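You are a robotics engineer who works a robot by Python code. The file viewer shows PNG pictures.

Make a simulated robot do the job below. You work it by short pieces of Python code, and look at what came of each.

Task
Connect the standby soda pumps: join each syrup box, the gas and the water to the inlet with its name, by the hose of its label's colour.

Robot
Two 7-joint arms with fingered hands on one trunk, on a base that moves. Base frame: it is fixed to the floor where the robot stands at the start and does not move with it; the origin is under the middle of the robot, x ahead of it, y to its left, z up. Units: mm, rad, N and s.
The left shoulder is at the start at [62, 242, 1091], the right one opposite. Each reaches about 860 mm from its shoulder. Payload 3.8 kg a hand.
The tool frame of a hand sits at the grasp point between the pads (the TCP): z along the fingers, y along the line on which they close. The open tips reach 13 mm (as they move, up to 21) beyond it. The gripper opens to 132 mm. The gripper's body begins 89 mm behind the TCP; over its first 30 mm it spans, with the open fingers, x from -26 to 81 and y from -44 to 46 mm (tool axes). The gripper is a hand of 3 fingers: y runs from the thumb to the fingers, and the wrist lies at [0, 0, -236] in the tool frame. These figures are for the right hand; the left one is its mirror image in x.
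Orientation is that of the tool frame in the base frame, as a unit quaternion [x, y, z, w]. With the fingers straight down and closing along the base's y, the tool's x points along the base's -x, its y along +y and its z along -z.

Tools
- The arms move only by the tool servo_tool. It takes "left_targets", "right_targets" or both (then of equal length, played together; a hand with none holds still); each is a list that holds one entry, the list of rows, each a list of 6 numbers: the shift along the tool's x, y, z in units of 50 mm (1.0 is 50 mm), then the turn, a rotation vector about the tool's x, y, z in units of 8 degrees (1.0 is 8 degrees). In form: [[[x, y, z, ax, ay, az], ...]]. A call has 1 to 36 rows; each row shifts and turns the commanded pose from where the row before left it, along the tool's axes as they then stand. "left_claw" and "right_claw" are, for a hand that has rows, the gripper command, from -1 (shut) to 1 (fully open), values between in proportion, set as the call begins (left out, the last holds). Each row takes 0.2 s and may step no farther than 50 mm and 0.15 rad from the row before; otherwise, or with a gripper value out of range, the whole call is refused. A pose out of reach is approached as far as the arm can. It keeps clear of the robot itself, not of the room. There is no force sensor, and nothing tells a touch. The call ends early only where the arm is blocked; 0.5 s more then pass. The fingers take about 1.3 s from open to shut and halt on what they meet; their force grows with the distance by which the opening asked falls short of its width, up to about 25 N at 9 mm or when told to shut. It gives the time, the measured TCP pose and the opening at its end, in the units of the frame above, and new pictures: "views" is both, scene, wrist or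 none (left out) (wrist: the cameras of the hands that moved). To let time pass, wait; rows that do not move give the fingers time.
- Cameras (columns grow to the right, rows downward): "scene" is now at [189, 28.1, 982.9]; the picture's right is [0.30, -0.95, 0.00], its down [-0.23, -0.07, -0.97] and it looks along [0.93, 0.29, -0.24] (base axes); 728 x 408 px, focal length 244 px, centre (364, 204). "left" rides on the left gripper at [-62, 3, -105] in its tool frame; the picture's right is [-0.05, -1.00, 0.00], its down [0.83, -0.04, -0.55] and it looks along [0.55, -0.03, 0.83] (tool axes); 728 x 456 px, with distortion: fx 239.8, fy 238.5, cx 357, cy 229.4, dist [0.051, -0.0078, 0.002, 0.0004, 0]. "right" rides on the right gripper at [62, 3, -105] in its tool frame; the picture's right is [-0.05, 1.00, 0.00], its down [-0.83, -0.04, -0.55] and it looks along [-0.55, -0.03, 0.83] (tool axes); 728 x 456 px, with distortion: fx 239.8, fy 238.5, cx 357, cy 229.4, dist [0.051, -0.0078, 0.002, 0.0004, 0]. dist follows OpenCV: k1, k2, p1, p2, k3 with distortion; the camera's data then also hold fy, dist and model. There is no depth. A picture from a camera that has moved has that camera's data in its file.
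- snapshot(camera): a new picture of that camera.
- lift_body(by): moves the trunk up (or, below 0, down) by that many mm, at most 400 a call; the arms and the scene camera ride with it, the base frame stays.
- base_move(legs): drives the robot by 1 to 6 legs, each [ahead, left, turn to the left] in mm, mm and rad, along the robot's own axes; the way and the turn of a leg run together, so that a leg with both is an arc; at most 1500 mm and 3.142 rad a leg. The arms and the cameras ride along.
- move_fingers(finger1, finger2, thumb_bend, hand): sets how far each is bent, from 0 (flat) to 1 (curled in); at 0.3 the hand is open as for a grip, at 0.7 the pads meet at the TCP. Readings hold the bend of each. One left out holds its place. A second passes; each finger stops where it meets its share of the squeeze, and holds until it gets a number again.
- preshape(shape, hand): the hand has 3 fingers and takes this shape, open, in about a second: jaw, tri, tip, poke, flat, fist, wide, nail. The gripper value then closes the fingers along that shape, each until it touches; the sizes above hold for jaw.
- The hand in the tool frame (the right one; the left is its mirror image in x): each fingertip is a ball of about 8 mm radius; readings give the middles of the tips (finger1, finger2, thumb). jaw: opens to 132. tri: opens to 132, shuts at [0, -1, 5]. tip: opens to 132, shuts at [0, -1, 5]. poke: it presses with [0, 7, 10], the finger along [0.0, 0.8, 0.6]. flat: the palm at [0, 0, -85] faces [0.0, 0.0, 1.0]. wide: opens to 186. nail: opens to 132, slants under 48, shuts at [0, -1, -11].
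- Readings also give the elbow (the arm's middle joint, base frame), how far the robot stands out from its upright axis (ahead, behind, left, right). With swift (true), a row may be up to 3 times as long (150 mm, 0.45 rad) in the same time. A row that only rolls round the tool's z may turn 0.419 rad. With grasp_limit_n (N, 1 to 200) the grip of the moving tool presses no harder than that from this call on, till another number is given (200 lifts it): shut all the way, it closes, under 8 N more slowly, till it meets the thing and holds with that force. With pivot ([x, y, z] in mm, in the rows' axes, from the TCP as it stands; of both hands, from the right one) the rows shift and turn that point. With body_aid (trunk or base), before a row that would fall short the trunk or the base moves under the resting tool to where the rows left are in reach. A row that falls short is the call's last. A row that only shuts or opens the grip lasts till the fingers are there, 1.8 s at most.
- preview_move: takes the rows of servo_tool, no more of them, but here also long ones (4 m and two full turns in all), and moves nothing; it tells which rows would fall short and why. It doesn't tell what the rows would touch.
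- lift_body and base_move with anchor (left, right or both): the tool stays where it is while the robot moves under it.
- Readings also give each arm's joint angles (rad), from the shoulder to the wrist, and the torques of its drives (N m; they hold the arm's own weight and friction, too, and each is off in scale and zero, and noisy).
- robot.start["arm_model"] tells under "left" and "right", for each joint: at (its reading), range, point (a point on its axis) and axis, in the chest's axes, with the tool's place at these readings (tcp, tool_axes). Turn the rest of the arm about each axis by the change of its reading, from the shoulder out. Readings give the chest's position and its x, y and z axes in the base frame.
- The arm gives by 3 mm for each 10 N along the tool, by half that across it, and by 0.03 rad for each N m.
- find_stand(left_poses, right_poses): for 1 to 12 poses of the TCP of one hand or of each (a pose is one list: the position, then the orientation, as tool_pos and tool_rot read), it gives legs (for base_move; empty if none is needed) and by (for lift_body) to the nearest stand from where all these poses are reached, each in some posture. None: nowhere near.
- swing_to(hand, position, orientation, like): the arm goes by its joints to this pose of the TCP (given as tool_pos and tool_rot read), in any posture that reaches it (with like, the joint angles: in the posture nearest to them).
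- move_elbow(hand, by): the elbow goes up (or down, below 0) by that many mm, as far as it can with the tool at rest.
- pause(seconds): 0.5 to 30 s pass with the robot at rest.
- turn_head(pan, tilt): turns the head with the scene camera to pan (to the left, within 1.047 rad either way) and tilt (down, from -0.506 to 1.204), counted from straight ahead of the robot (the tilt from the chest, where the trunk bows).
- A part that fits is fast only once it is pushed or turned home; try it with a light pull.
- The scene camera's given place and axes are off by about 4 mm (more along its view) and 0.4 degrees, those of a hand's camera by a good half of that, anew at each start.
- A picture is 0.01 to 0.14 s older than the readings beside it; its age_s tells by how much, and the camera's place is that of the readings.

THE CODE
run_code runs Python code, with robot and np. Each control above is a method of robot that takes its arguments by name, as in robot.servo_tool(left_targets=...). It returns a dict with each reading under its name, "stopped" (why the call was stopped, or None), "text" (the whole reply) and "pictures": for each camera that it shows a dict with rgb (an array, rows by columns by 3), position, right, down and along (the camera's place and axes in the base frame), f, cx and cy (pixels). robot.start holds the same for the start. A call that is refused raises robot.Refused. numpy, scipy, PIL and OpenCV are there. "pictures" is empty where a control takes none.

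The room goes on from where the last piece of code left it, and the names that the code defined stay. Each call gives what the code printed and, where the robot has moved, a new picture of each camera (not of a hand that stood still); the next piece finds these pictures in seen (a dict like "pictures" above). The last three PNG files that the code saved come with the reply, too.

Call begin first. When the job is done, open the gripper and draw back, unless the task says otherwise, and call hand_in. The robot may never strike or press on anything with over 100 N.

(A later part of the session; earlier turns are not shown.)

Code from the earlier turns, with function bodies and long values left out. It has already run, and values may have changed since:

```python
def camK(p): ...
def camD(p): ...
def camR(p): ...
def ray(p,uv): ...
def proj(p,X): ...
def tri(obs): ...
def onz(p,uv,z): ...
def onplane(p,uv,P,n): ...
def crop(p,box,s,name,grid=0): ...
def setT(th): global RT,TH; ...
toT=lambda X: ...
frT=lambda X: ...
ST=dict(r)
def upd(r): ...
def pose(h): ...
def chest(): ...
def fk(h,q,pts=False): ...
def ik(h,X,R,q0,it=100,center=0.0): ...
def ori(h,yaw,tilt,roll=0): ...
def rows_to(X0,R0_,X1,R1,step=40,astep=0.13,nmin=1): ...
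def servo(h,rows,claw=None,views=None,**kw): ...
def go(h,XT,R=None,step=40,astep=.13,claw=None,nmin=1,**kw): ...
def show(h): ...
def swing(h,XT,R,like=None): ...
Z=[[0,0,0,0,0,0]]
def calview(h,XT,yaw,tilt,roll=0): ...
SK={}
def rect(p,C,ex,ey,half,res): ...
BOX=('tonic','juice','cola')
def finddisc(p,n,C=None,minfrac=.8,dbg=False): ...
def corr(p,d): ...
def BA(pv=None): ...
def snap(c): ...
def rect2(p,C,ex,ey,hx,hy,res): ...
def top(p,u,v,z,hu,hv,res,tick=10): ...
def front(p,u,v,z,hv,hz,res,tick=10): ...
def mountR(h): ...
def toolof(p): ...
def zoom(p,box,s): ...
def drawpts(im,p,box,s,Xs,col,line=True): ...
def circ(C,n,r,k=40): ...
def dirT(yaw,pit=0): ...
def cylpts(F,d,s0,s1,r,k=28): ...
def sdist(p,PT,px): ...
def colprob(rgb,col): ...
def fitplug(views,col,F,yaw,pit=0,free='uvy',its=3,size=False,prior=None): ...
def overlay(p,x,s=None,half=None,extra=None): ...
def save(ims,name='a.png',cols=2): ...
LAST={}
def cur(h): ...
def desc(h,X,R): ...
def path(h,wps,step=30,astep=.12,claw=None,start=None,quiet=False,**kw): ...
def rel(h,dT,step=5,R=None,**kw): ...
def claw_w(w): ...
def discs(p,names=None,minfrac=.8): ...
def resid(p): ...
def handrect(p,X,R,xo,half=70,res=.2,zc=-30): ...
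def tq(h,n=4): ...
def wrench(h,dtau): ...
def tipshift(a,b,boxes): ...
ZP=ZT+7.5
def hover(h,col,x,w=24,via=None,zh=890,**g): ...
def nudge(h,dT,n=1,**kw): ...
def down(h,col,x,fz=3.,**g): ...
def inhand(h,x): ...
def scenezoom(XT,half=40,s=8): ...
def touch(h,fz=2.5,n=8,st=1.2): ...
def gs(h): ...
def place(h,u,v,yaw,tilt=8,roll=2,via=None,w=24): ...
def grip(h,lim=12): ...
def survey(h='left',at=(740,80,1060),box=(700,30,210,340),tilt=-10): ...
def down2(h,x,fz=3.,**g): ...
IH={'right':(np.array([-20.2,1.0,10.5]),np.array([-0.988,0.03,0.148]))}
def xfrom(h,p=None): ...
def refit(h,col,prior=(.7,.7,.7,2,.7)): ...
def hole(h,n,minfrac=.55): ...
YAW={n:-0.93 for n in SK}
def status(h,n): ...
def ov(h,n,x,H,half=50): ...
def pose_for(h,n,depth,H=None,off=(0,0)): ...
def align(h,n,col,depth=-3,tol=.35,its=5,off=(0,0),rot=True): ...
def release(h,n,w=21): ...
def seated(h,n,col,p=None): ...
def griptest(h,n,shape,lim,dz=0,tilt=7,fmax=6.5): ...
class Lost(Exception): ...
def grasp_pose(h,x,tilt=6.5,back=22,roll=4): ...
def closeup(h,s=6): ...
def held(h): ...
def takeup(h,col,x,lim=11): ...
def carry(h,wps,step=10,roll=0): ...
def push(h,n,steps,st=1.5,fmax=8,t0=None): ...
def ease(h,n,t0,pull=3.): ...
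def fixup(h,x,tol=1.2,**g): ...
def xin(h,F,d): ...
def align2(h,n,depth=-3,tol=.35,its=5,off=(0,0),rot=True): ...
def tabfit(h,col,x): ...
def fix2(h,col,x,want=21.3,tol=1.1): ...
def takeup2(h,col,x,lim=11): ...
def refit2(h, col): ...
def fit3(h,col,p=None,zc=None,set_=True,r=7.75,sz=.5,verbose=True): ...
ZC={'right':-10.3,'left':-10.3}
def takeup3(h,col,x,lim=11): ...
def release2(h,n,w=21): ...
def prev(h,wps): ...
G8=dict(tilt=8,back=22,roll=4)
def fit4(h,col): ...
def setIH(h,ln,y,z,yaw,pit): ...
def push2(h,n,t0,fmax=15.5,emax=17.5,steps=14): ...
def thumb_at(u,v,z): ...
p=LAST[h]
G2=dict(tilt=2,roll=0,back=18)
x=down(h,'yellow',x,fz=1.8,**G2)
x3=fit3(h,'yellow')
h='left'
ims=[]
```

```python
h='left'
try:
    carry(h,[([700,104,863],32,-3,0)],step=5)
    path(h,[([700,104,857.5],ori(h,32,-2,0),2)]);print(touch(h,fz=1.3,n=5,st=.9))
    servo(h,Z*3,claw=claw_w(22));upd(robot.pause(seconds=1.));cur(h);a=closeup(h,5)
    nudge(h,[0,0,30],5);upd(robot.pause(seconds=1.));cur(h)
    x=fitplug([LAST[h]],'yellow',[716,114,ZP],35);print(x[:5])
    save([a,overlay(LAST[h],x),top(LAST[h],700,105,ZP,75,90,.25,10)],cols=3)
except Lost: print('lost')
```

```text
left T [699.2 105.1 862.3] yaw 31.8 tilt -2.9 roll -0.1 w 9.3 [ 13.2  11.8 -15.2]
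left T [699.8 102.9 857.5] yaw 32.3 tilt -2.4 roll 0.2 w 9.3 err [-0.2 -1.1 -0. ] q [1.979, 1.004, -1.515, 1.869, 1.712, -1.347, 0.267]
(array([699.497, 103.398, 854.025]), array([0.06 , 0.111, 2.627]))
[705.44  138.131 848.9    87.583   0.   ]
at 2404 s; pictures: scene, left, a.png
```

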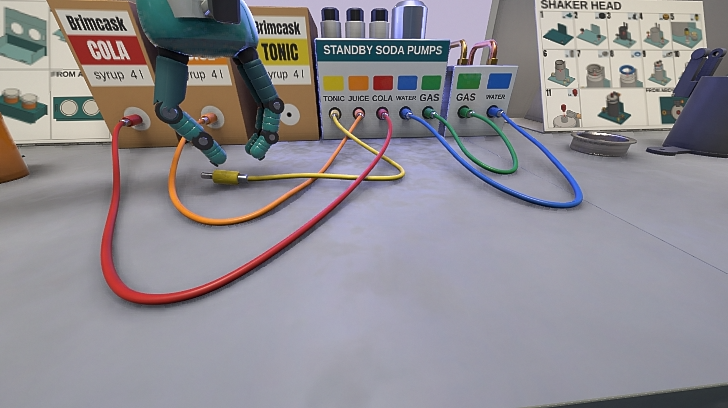

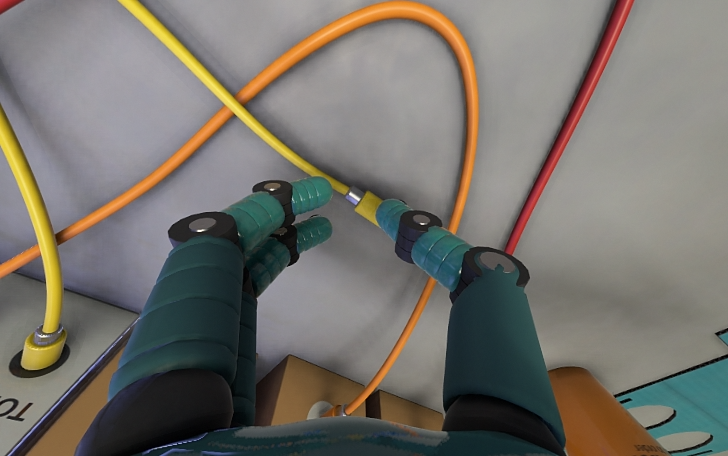

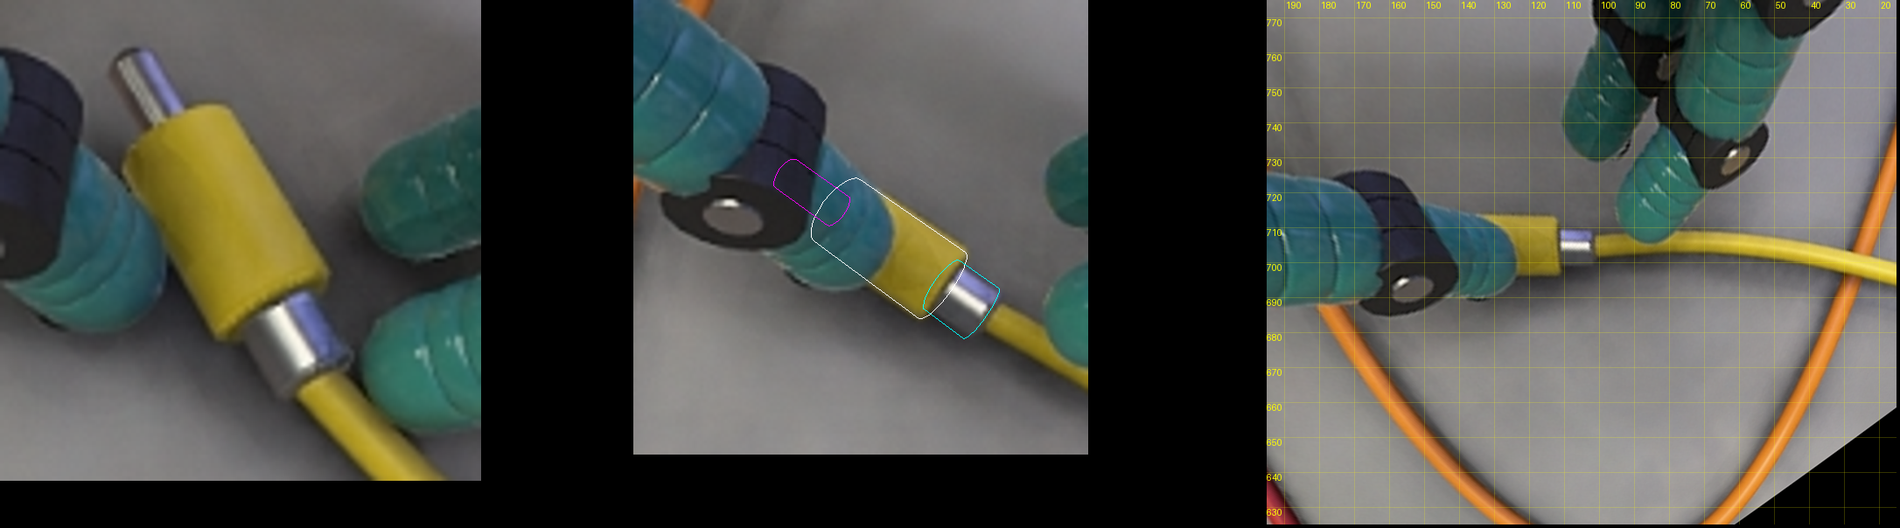

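```python
h='left'
rel(h,[0,0,40],step=10,quiet=True)
upd(robot.preshape(shape='nail',hand=h));cur(h)
x=hover(h,'yellow',x,w=23,zh=875,**G8)
ims=[overlay(LAST[h],x)]
x=down(h,'yellow',x,fz=1.8,**G8)
x2,F,d=tabfit(h,'yellow',x);IH[h]=(F,d);ZC[h]=-10.5;xb=fit3(h,'yellow');print(xb.round(1))
save(ims+[overlay(LAST[h],xb,half=50,s=6)])
```

```text
left T [704.6 118.4 877.5] yaw 87.9 tilt 8.3 roll 4.5 w 22.6 err [-0.8  0.7  2.5] q [2.126, 0.976, -1.625, 1.932, 1.635, -1.419, 1.351]
plug [701.4 139.4 848.9  91.8   0. ]
plug [701.4 141.5 848.9  92.    0. ]
  z 840.8 [-0.   0.  -0.1]
  z 839.0 [ 0.2  0.1 -0. ]
  z 838.0 [0.1 0.6 3. ]
left T [702.2 119.6 838. ] yaw 92.4 tilt 7.7 roll 3.8 w 23.1 target [702.8 121.1 838.4]
on table, in hand [22.1 -0.3 -7.6] [ 0.991 -0.004  0.134]
fit3 F [ 19.7  -0.2 -11.5] len 15.7 y -0.2 z -10.5 yaw -0.1 pitch(tool) -3.5
[700.5 137.5 851.9  92.7  11.1]
at 2423 s; pictures: scene, left, a.png
```

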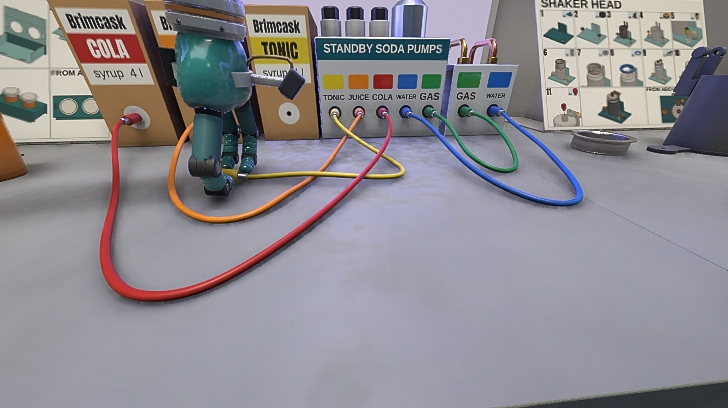

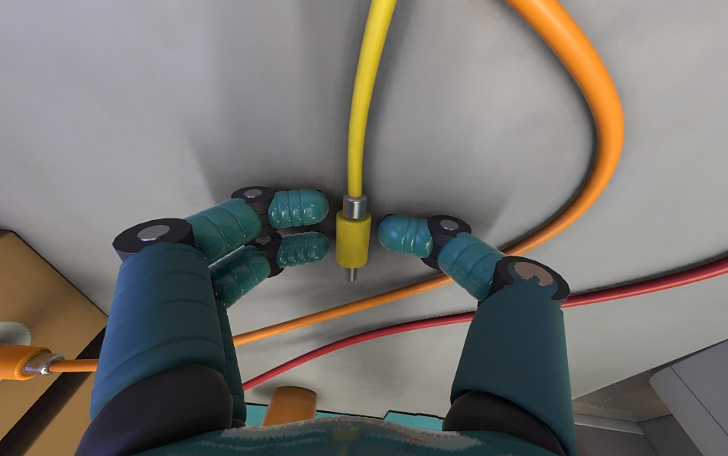

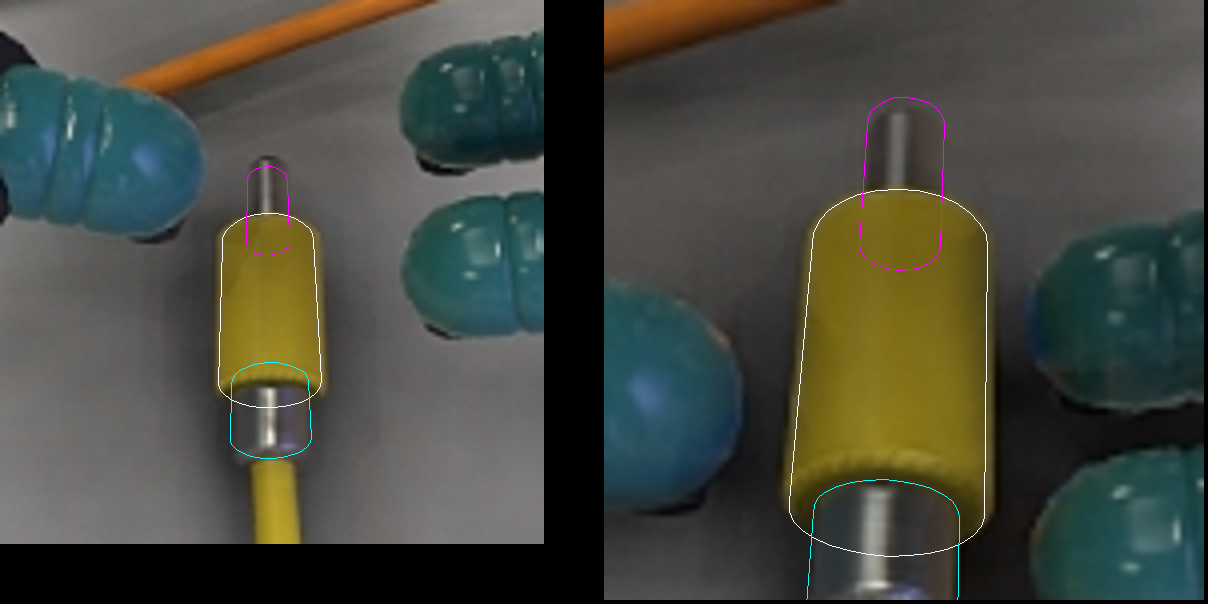

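```python
h='left';x=xb.copy();x[2]+=1.2;x[4]=10.5
nudge(h,[0,0,5],2)
X,R=grasp_pose(h,x,tilt=16,back=21,roll=4)
path(h,[(X+[0,0,4],R,4)],astep=.04,start=toolof(LAST[h]))
print(touch(h,fz=1.8,n=8,st=1.2))
IH[h]=inhand(h,x);F,d=IH[h];ZC[h]=float(F[2]+d[2]*(4-F[0])/d[0]);print(IH[h],ZC[h])
x=fit3(h,'yellow');print(x.round(1));ims=[overlay(LAST[h],x,half=50,s=6)]
save(ims)
```

```text
left T [702.3 120.3 843.9] yaw 93.9 tilt 15.9 roll 4.1 w 22.8 err [ 0.2  0.6 -0.1] q [2.08, 0.838, -1.691, 1.847, 1.593, -1.484, 1.489]
(array([701.916, 119.974, 840.444]), array([0.015, 0.366, 3.14 ]))
(array([20.357,  0.361, -7.417]), array([0.995, 0.014, 0.094])) -8.96150413550886
fit3 F [19.4  1.5 -7.5] len 15.5 y 1.3 z -9.0 yaw 0.6 pitch(tool) 5.4
[701.7 136.6 853.1  92.9  10.5]
at 2438 s; pictures: scene, left, a.png
```

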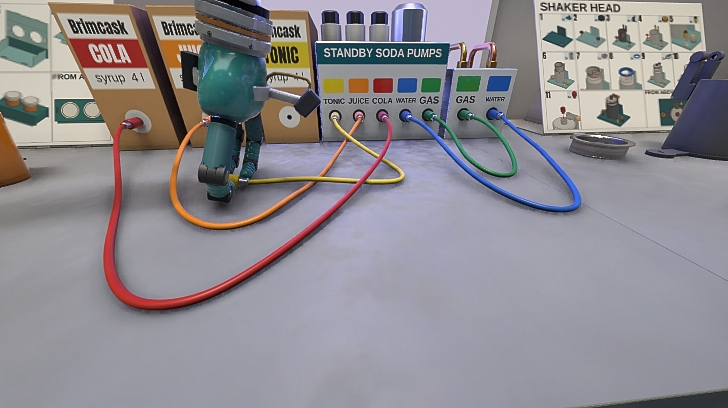

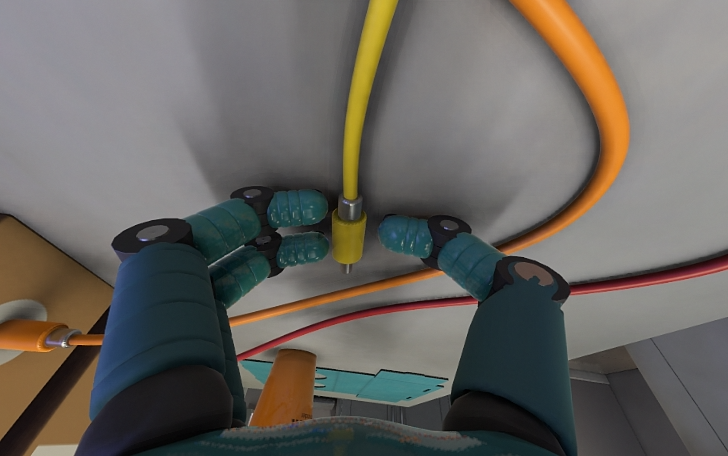

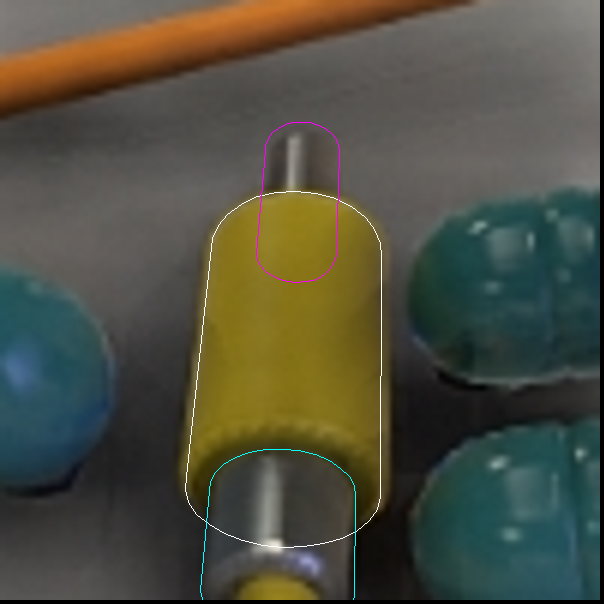

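```python
h='left'
R=toolof(LAST[h])[1];e=toT(R@np.array([-2.,2.,0]));e[2]=0
nudge(h,[0,0,2.4]);nudge(h,e);print(touch(h,fz=1.8,n=6,st=.9));fit3(h,'yellow')
servo(h,Z*3,claw=-1,grasp_limit_n=5);upd(robot.pause(seconds=.7));cur(h);fit3(h,'yellow')
servo(h,Z*2,claw=-1,grasp_limit_n=11);upd(robot.pause(seconds=.5));cur(h);fit3(h,'yellow');print(gs(h))
nudge(h,[0,0,12],4);print(gs(h),held(h));x=fit3(h,'yellow');ims=[overlay(LAST[h],x,half=50,s=6)]
upd(robot.pause(seconds=3));cur(h);x=fit3(h,'yellow');ims+=[overlay(LAST[h],x,half=50,s=6)]
save(ims)
```

```text
(array([704.2  , 118.569, 840.208]), array([0.634, 0.414, 2.328]))
fit3 F [21.  -1.  -7.3] len 17.1 y -1.2 z -9.0 yaw 0.7 pitch(tool) 5.6
fit3 F [21.6 -2.6 -6.8] len 17.8 y -1.6 z -9.0 yaw -3.0 pitch(tool) 6.9
fit3 F [21.5 -2.8 -7. ] len 17.6 y -1.6 z -9.0 yaw -3.8 pitch(tool) 6.5
('w 9.6', array([ 10.9,  11.5, -15.4]), array([-11.7, -11.4, -11.7]), [0.73, 0.73, 0.56])
('w 9.2', array([ 10.7,  11.5, -15.4]), array([-11.4, -11.4, -11.7]), [0.73, 0.73, 0.56]) True
fit3 F [21.5 -3.2 -7.8] len 17.5 y -1.8 z -9.0 yaw -4.3 pitch(tool) 3.8
fit3 F [21.4 -3.1 -7.7] len 17.5 y -1.9 z -9.0 yaw -3.9 pitch(tool) 4.0
at 2455 s; pictures: scene, left, a.png
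```

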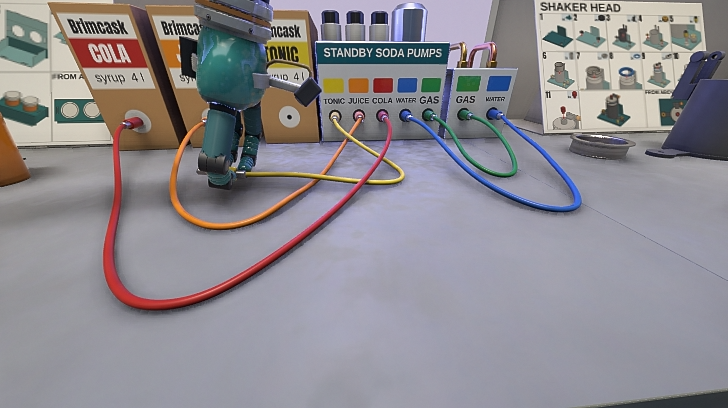

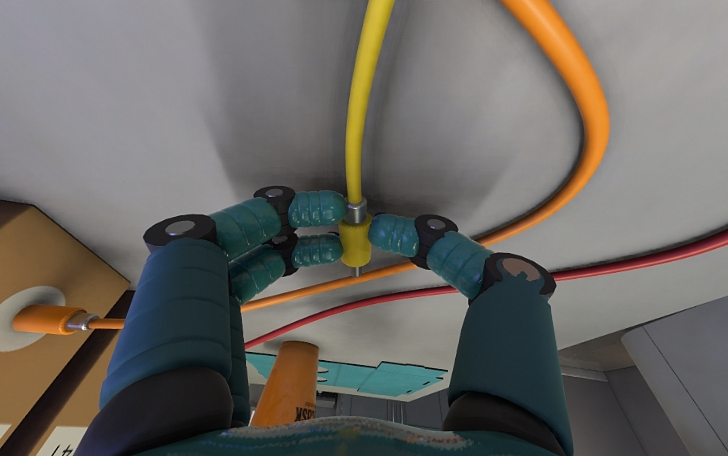

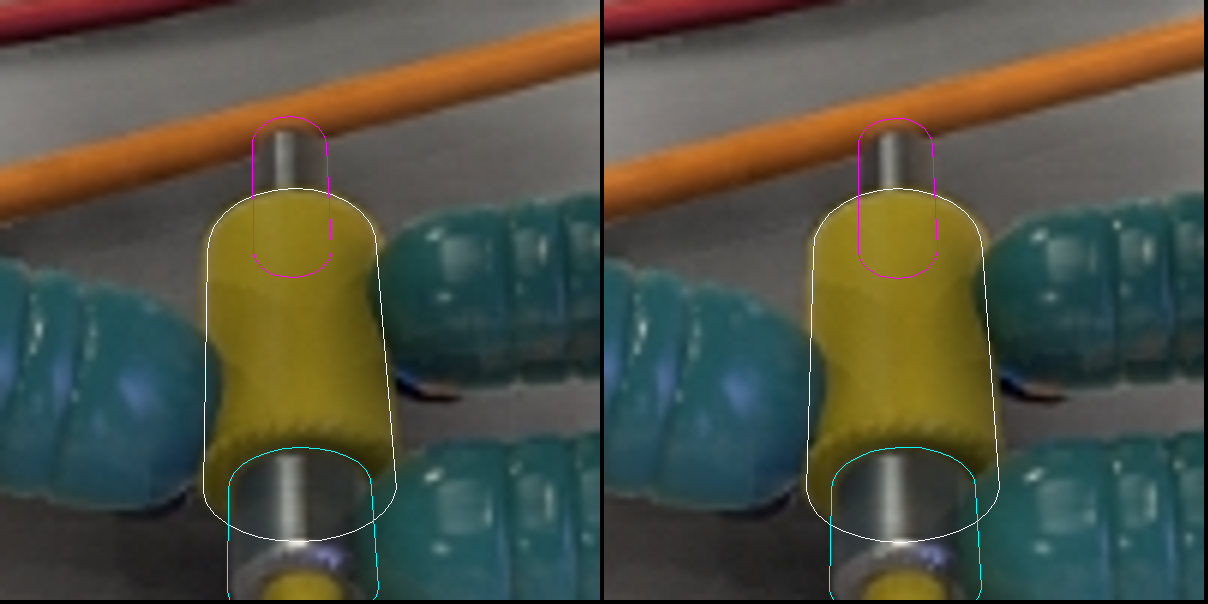

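```python
h='left';n='tonic'
try:
    carry(h,[([735,112,875],72,11,0),([775,98,885],42,8,0)],step=8);x=fit3(h,'yellow');a=overlay(LAST[h],x,half=50,s=8)
    carry(h,[([818,84,888],14,8,0),([854,77,884],-5,8.2,0)],step=8)
    F,d=IH[h];setIH(h,np.linalg.norm(F-np.array([4,F[1]-d[1]*(F[0]-4)/d[0],F[2]-d[2]*(F[0]-4)/d[0]])),-1.7,-9.3,np.degrees(np.arctan2(d[1],d[0])),np.degrees(np.arcsin(d[2]))+1.3)
    x,H,ax,lat=status(h,n);print(ST['left_joint angles'])
    save([a,ov(h,n,x,H)])
except Lost: print('lost')
```

```text
left T [736.5 112.5 877.6] yaw 72.1 tilt 11.2 roll -0.2 w 9.1 [ 10.7  11.5 -15.4]
left T [774.   95.6 882.7] yaw 41.8 tilt 8.1 roll 0.2 w 9.5 [ 10.9  11.5 -16. ]
fit3 F [21.4 -2.9 -7.2] len 17.5 y -1.8 z -8.9 yaw -3.6 pitch(tool) 5.6
left T [818.3  87.  886.7] yaw 14.4 tilt 8.0 roll -0.0 w 9.5 [ 10.9  11.5 -16. ]
left T [853.4  75.2 886.2] yaw -5.1 tilt 8.2 roll -0.1 w 9.4 [ 10.9  11.5 -16. ]
tonic depth -23.6  dv -3.0 dz 5.0  yaw -0.0 pitch 1.2  hole-SK [-0.   1.3  0.4]
[2.037, 0.749, -1.517, 1.281, 1.651, -1.351, -0.688]
at 2464 s; pictures: scene, left, a.png
```

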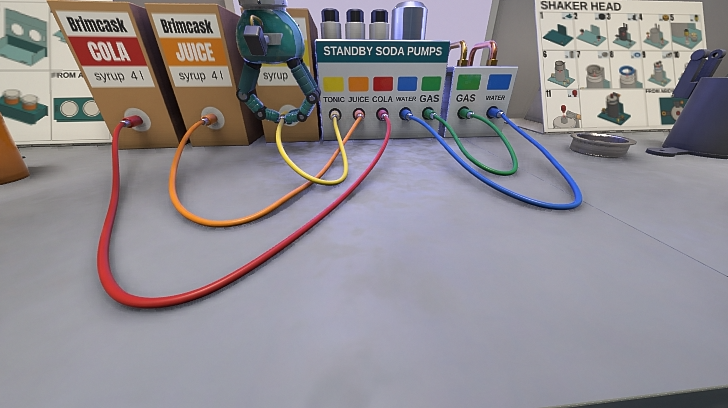

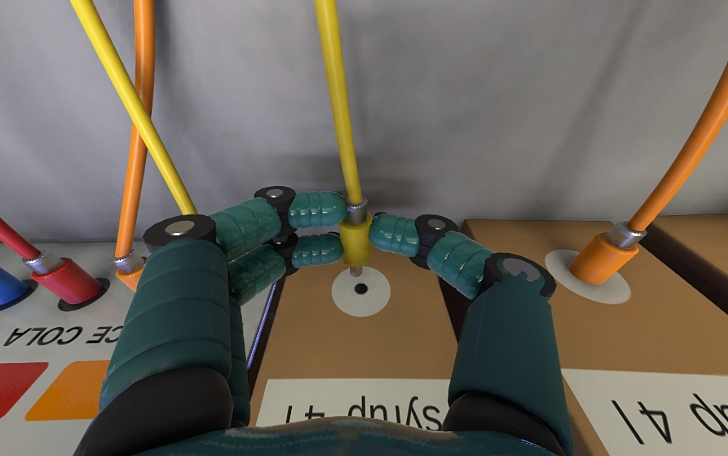

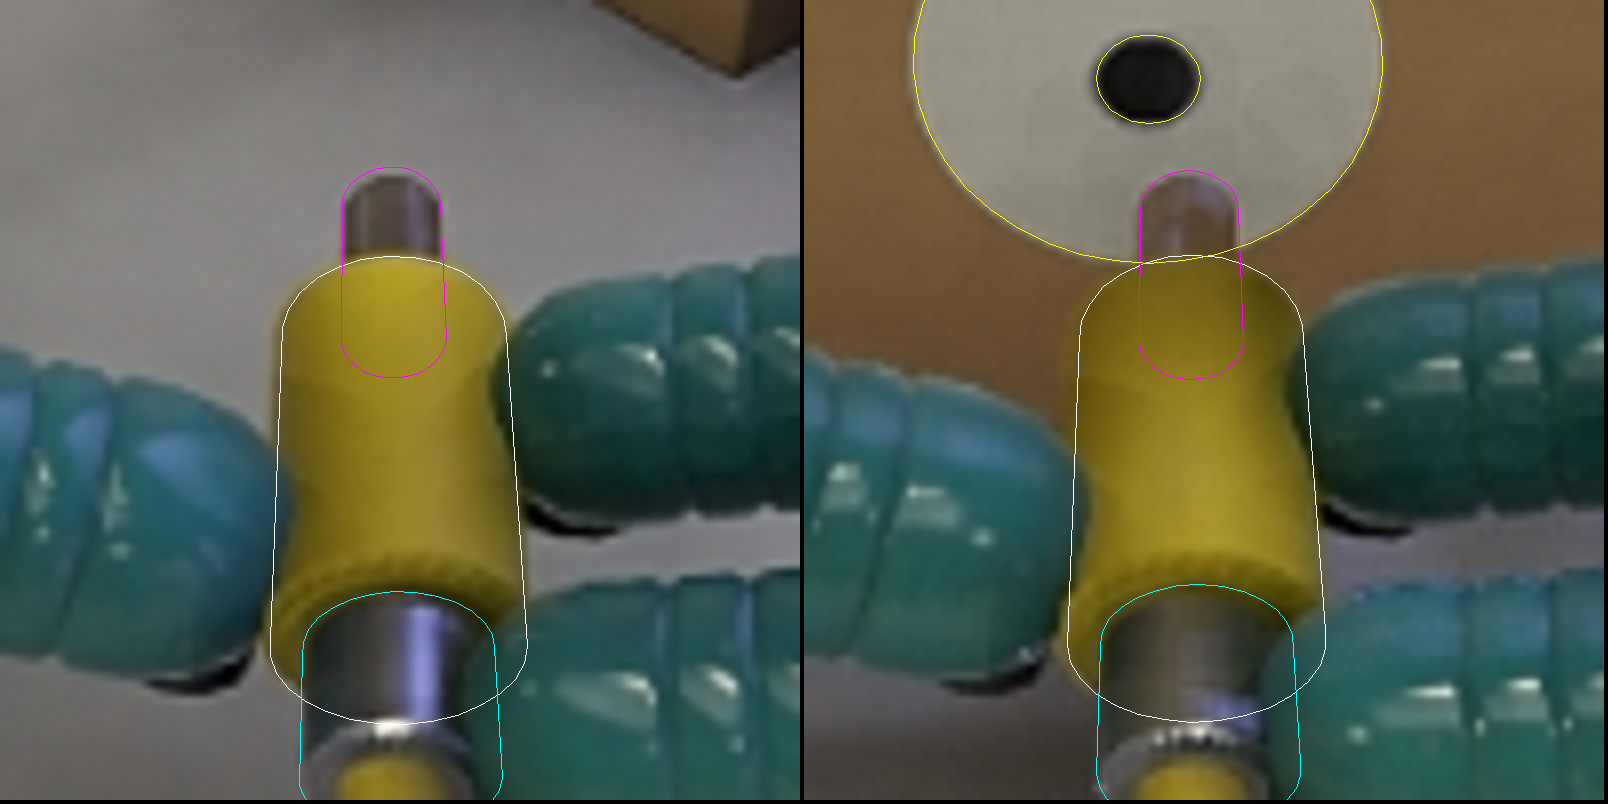

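```python
h='left';n='tonic'
nudge(h,[14,2.5,-4.5],5)
x,H,ax,lat=align2(h,n,depth=-4.5,tol=.5,rot=False,its=4)
save([ov(h,n,x,H)],'b.png')
servo(h,Z*2,claw=-1,grasp_limit_n=16);upd(robot.pause(seconds=.5));cur(h)
if np.abs(lat[1:]).max()<1.2:
    ims,t0=push(h,n,10,st=1.2,fmax=4.5)
    save(ims,cols=5)
```

```text
tonic depth -9.5  dv -0.3 dz 1.0  yaw -0.1 pitch 1.3  hole-SK [-0.   0.6 -0.2]
tonic depth -9.5  dv -0.3 dz 1.0  yaw -0.1 pitch 1.3  hole-SK [-0.   0.6 -0.2]
tonic depth -5.1  dv 0.1 dz 0.1  yaw -0.2 pitch 1.2  hole-SK [-0.   1.1 -0.6]
  e [-3.3  0.8 -0.7] F [ 0.2 -0.3 -0.4] [ 11.2  10.7 -15.9]
  e [-4.1  1.3 -0.9] F [ 0.1 -0.2 -0.3] [ 10.8  10.7 -15.9]
  e [-1.   1.   1.3] F [ 0.1 -0.3 -0.2] [ 10.8  10.7 -15.9]
  e [-1.   1.   1.3] F [ 0.2 -0.2 -0.3] [ 10.8  10.7 -15.9]
  e [ 0.7  1.5 -0.7] F [-0.2 -0.6 -0.4] [  9.8  10.7 -15.9]
  e [ 2.3  0.7 -1.8] F [-1.5 -1.1 -0.2] [ 10.9  11.9 -15.9]
  e [ 3.8  1.2 -0.2] F [-2.8 -0.6 -0.1] [  9.9  10.5 -15.9]
  e [ 4.2 -0.5 -2.3] F [-4.6 -0.1  0. ] [  9.9  10.5 -15.9]
at 2486 s; pictures: scene, left, b.png, a.png
```

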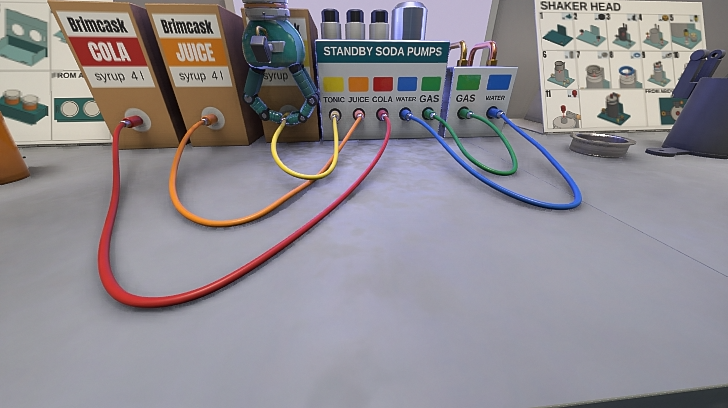

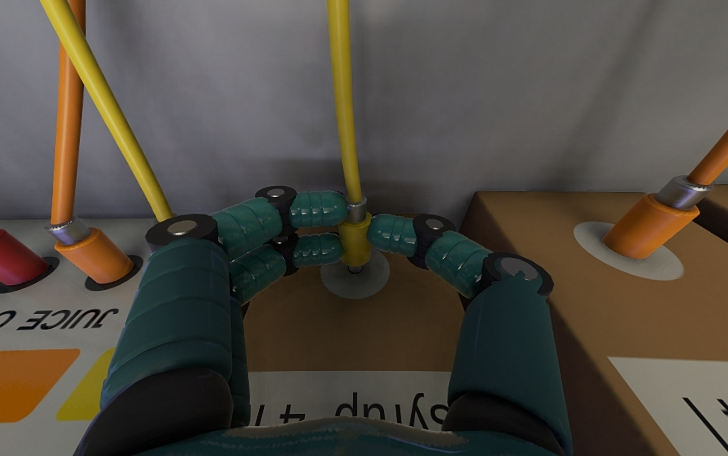

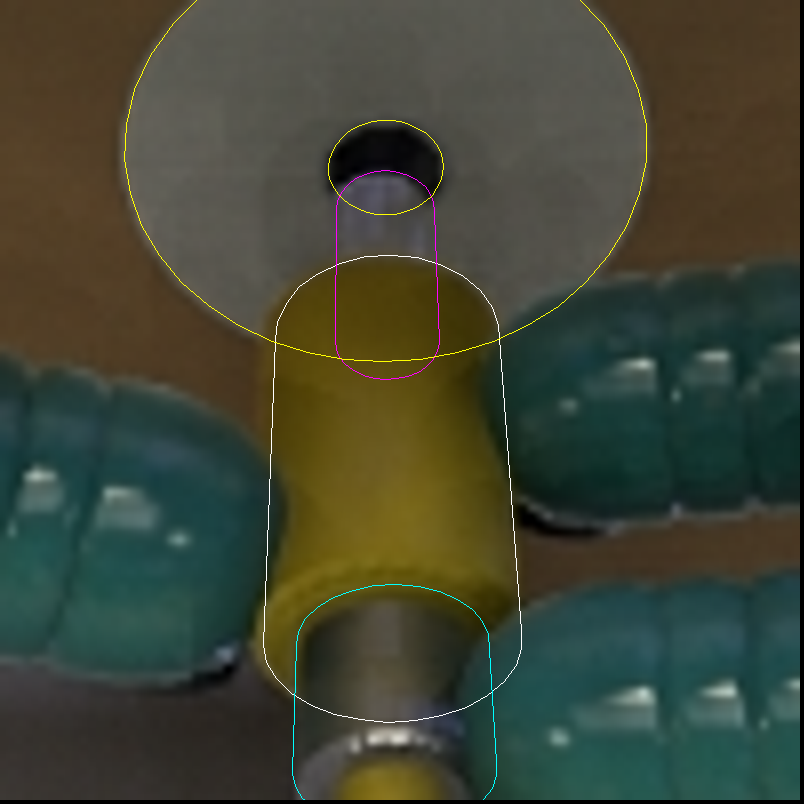

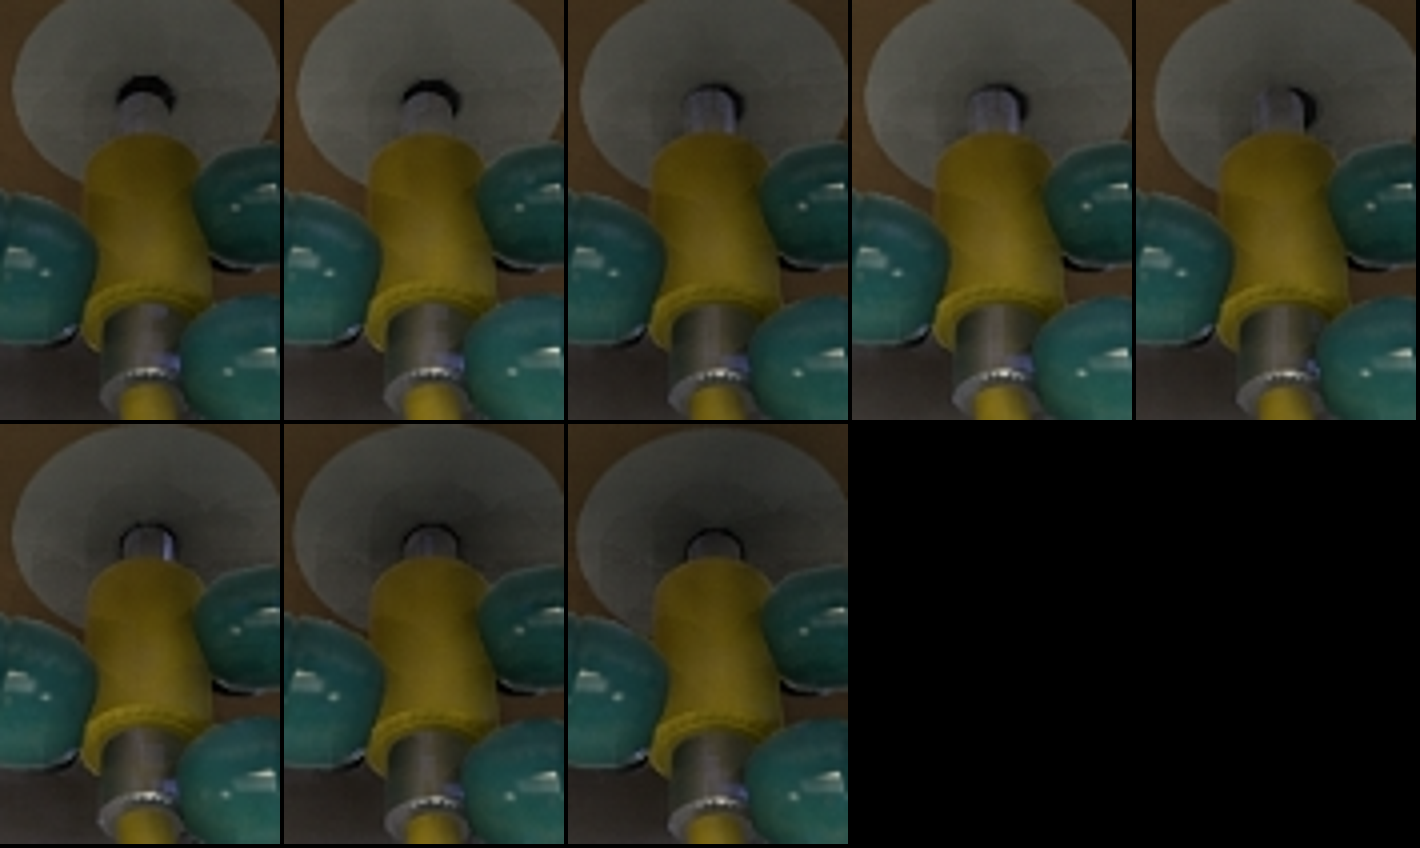

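```python
s=snap('scene')
save([front(s,897,130,930,60,60,.15,10),front(s,880,130,930,60,60,.15,10)])
print(desc('left',*cur('left')))
```

```text
left T [881.2  75.8 878.6] yaw -5.1 tilt 8.1 roll -0.0 w 7.7
at 2486 s; pictures: a.png
```

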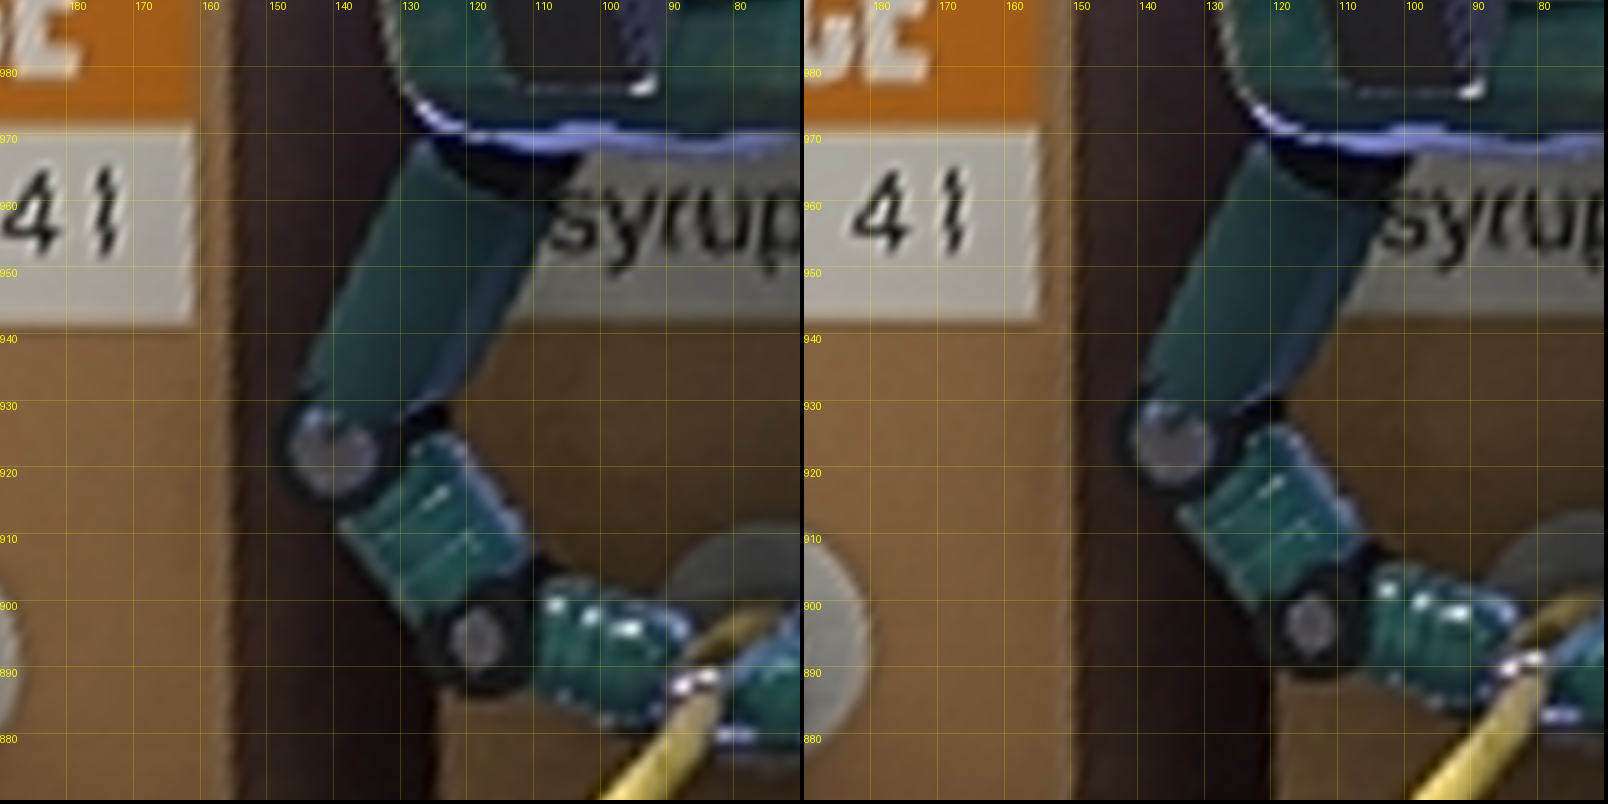

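```python
h='left';n='tonic'
ims=push2(h,n,t0,emax=19,fmax=16)
save(ims,cols=6)
```

```text
e [ 4.4 -0.4 -2.2] F [-4.9 -0.5 -0. ] [  9.9  11.2 -15.9]
  e [ 7.5  1.3 -1.7] F [-4.7 -1.4  0.1] [  9.9  11.8 -15.9]
  e [ 7.7  1.  -1.6] F [-5.3 -0.4 -0.1] [  9.9  11.  -15.9]
  e [ 8.3  1.2 -1.1] F [-8.6  0.3  0.8] [  9.9  11.  -15.3]
  e [8.1 0.3 0.1] F [-10.2   0.8   0.7] [  9.9  11.  -15. ]
  e [10.2  0.5 -0.2] F [-11.8   0.1   0.3] [  9.9  11.  -15. ]
  e [11.   0.2 -0.9] F [-14.2   0.4   0.2] [  9.9  11.  -15. ]
  e [12.5  0.3 -1.5] F [-10.8   0.6   0.5] [  9.9  11.  -15. ]
  e [14.1 -0.5 -1.4] F [-11.4   0.2   0.4] [  9.9  11.  -15. ]
  e [14.2 -0.7 -1.3] F [-13.7   0.4   0.2] [  9.9  11.  -15. ]
  e [14.4 -0.7 -1.2] F [-16.    0.7   0.4] [  9.9  11.  -15. ]
at 2507 s; pictures: scene, left, a.png
```

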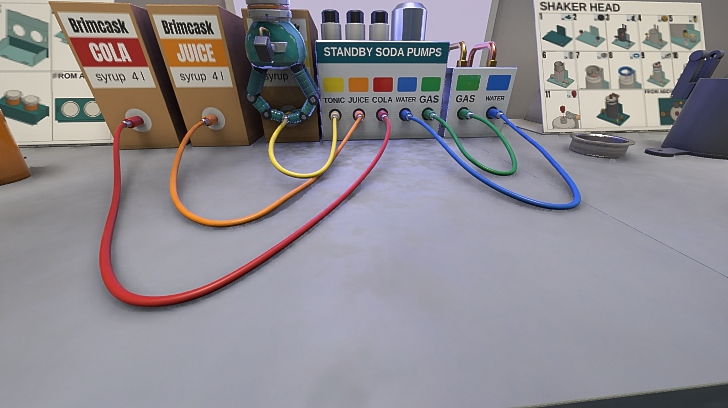

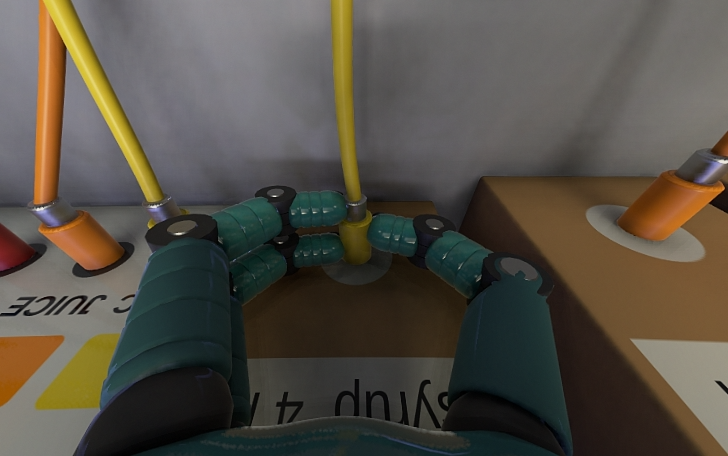

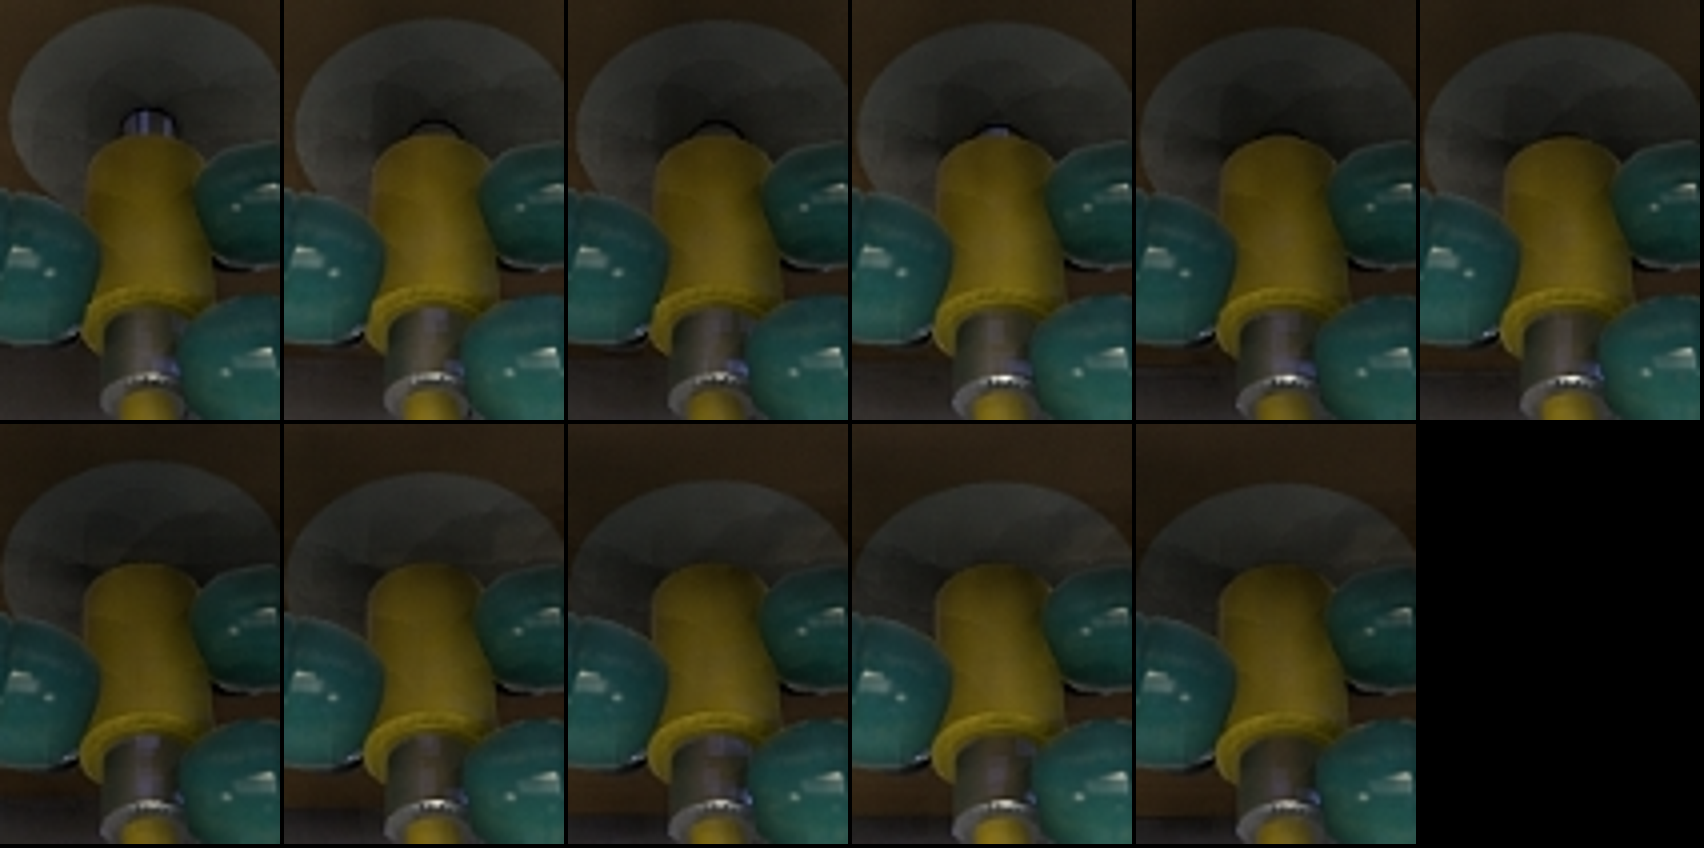

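```python
h='left';n='tonic'
ease(h,n,t0);release2(h,n,w=20)
im=seated(h,n,'yellow')
save([im,np.array(zoom(LAST[h],(300,190,420,310),6))[::-1,::-1]],'b.png')
```

```text
e [14.4 -0.7 -1.5] F [-15.8   0.7   0.3]
  e [14.3 -0.5 -1.4] F [-11.4  -0.    1.7]
  e [14.  -0.5 -1.3] F [-6.1 -0.8  1.7]
  e [13.4  0.8  0.4] F [-1.6 -2.2  0.2]
  e [13.1  0.9  0.1] F [ 2.6 -1.7  1.7]
('w 20.5', array([ 18.1,  18.2, -18.2]), array([-11.1, -11.2, -11.7]), [0.7, 0.7, 0.53])
tonic disc True front face - socket [-0.6  0.3  0. ]
at 2527 s; pictures: scene, left, b.png
```

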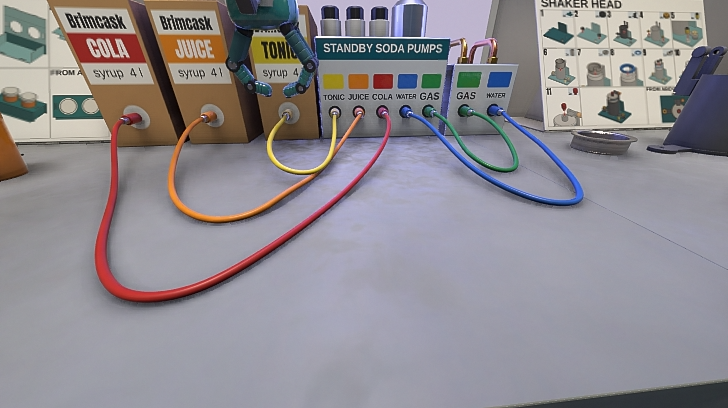

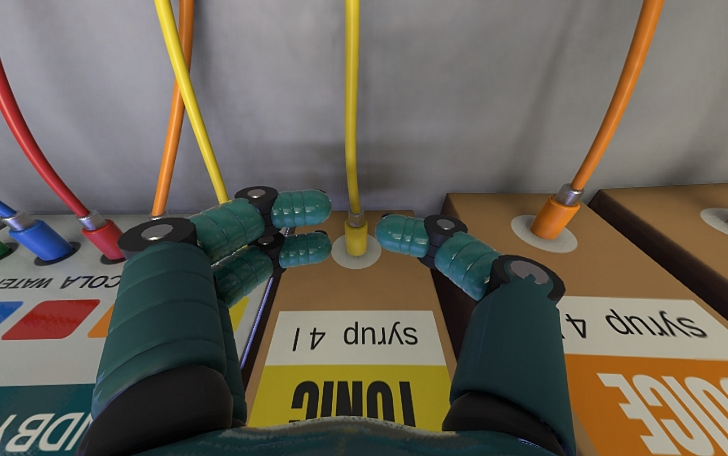

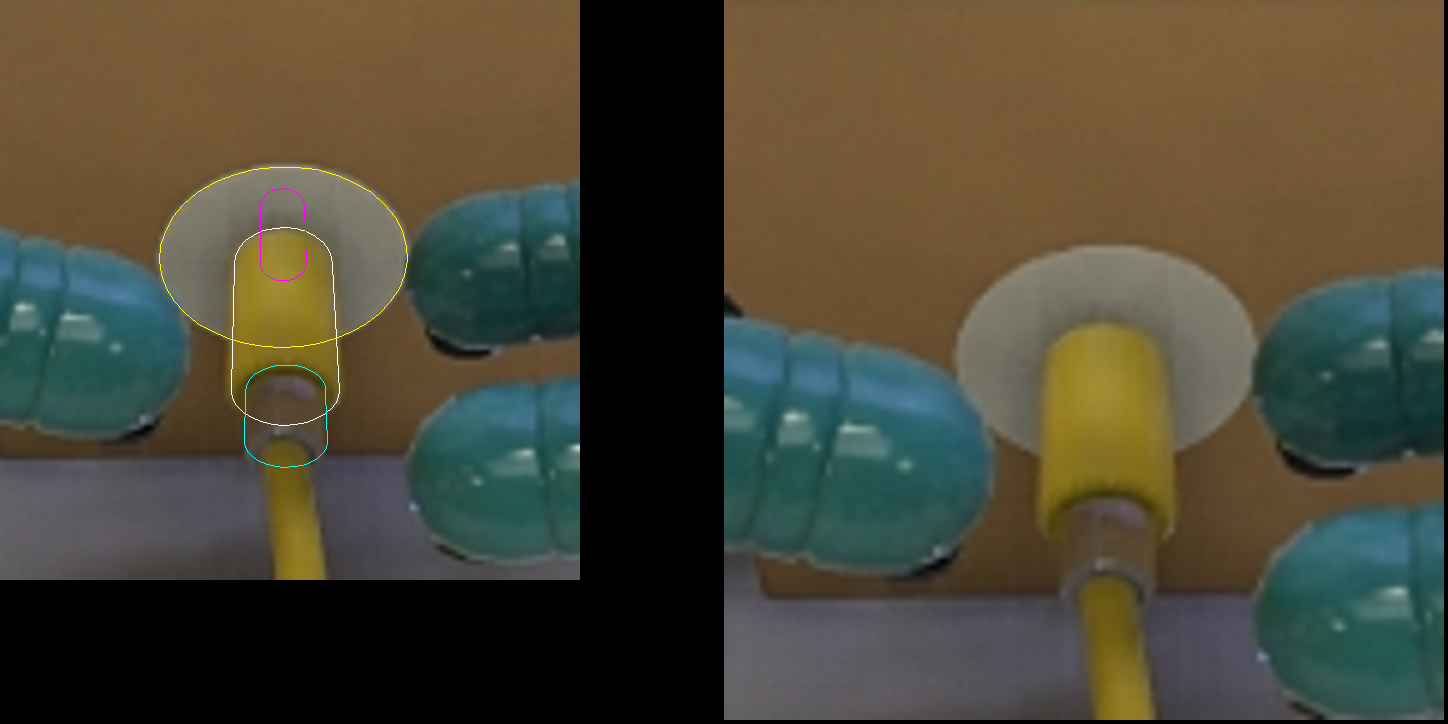

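```python
h='left';ims=[]
COL=dict(tonic='yellow',juice='orange',cola='red',pT='yellow',pJ='orange',pC='red',pW='blue',pG='green',gas='green',water='blue')
def sideov(h,n):
    p=LAST[h];uv=finddisc(p,n,minfrac=.35)
    H=SK[n] if uv is None else toT(onplane(p,uv,frT(SK[n]),frT([1,0,0])))
    print(n,uv is not None,(H-SK[n]).round(1))
    return overlay(p,np.r_[H,YAW[n],0],half=50,s=6,extra=[circ(H,dirT(YAW[n]),19 if n in BOX else 12)])
path(h,[([800,90,960],ori(h,-30,0))],quiet=True)
for n,u in (('tonic',818),('juice',815),('cola',813)):
    path(h,[([u,SK[n][1]-5,945],ori(h,-90,-15))])
    ims.append(sideov(h,n))
save(ims,cols=3)
```

```text
left T [818.4  73.3 947. ] yaw -90.1 tilt -15.3 roll 0.0 w 20.5 err [0.4 1.4 2. ] q [2.129, 0.579, -1.475, 1.105, 1.656, -1.759, -2.183]
tonic True [-0.  -1.2 -4.8]
left T [815.2 204.5 944.7] yaw -90.0 tilt -15.1 roll -0.1 w 20.5 err [ 0.2  3.6 -0.3] q [2.107, 0.941, -1.52, 1.384, 1.658, -1.71, -2.269]
juice True [-0.   0.3 -0.6]
left T [813.8 317.6 944.2] yaw -90.0 tilt -14.7 roll -0.1 w 20.5 err [ 0.8 -4.  -0.8] q [2.023, 1.176, -1.508, 1.426, 1.607, -1.672, -2.471]
cola True [-0.  -2.5 -1.8]
at 2535 s; pictures: scene, left, a.png
```

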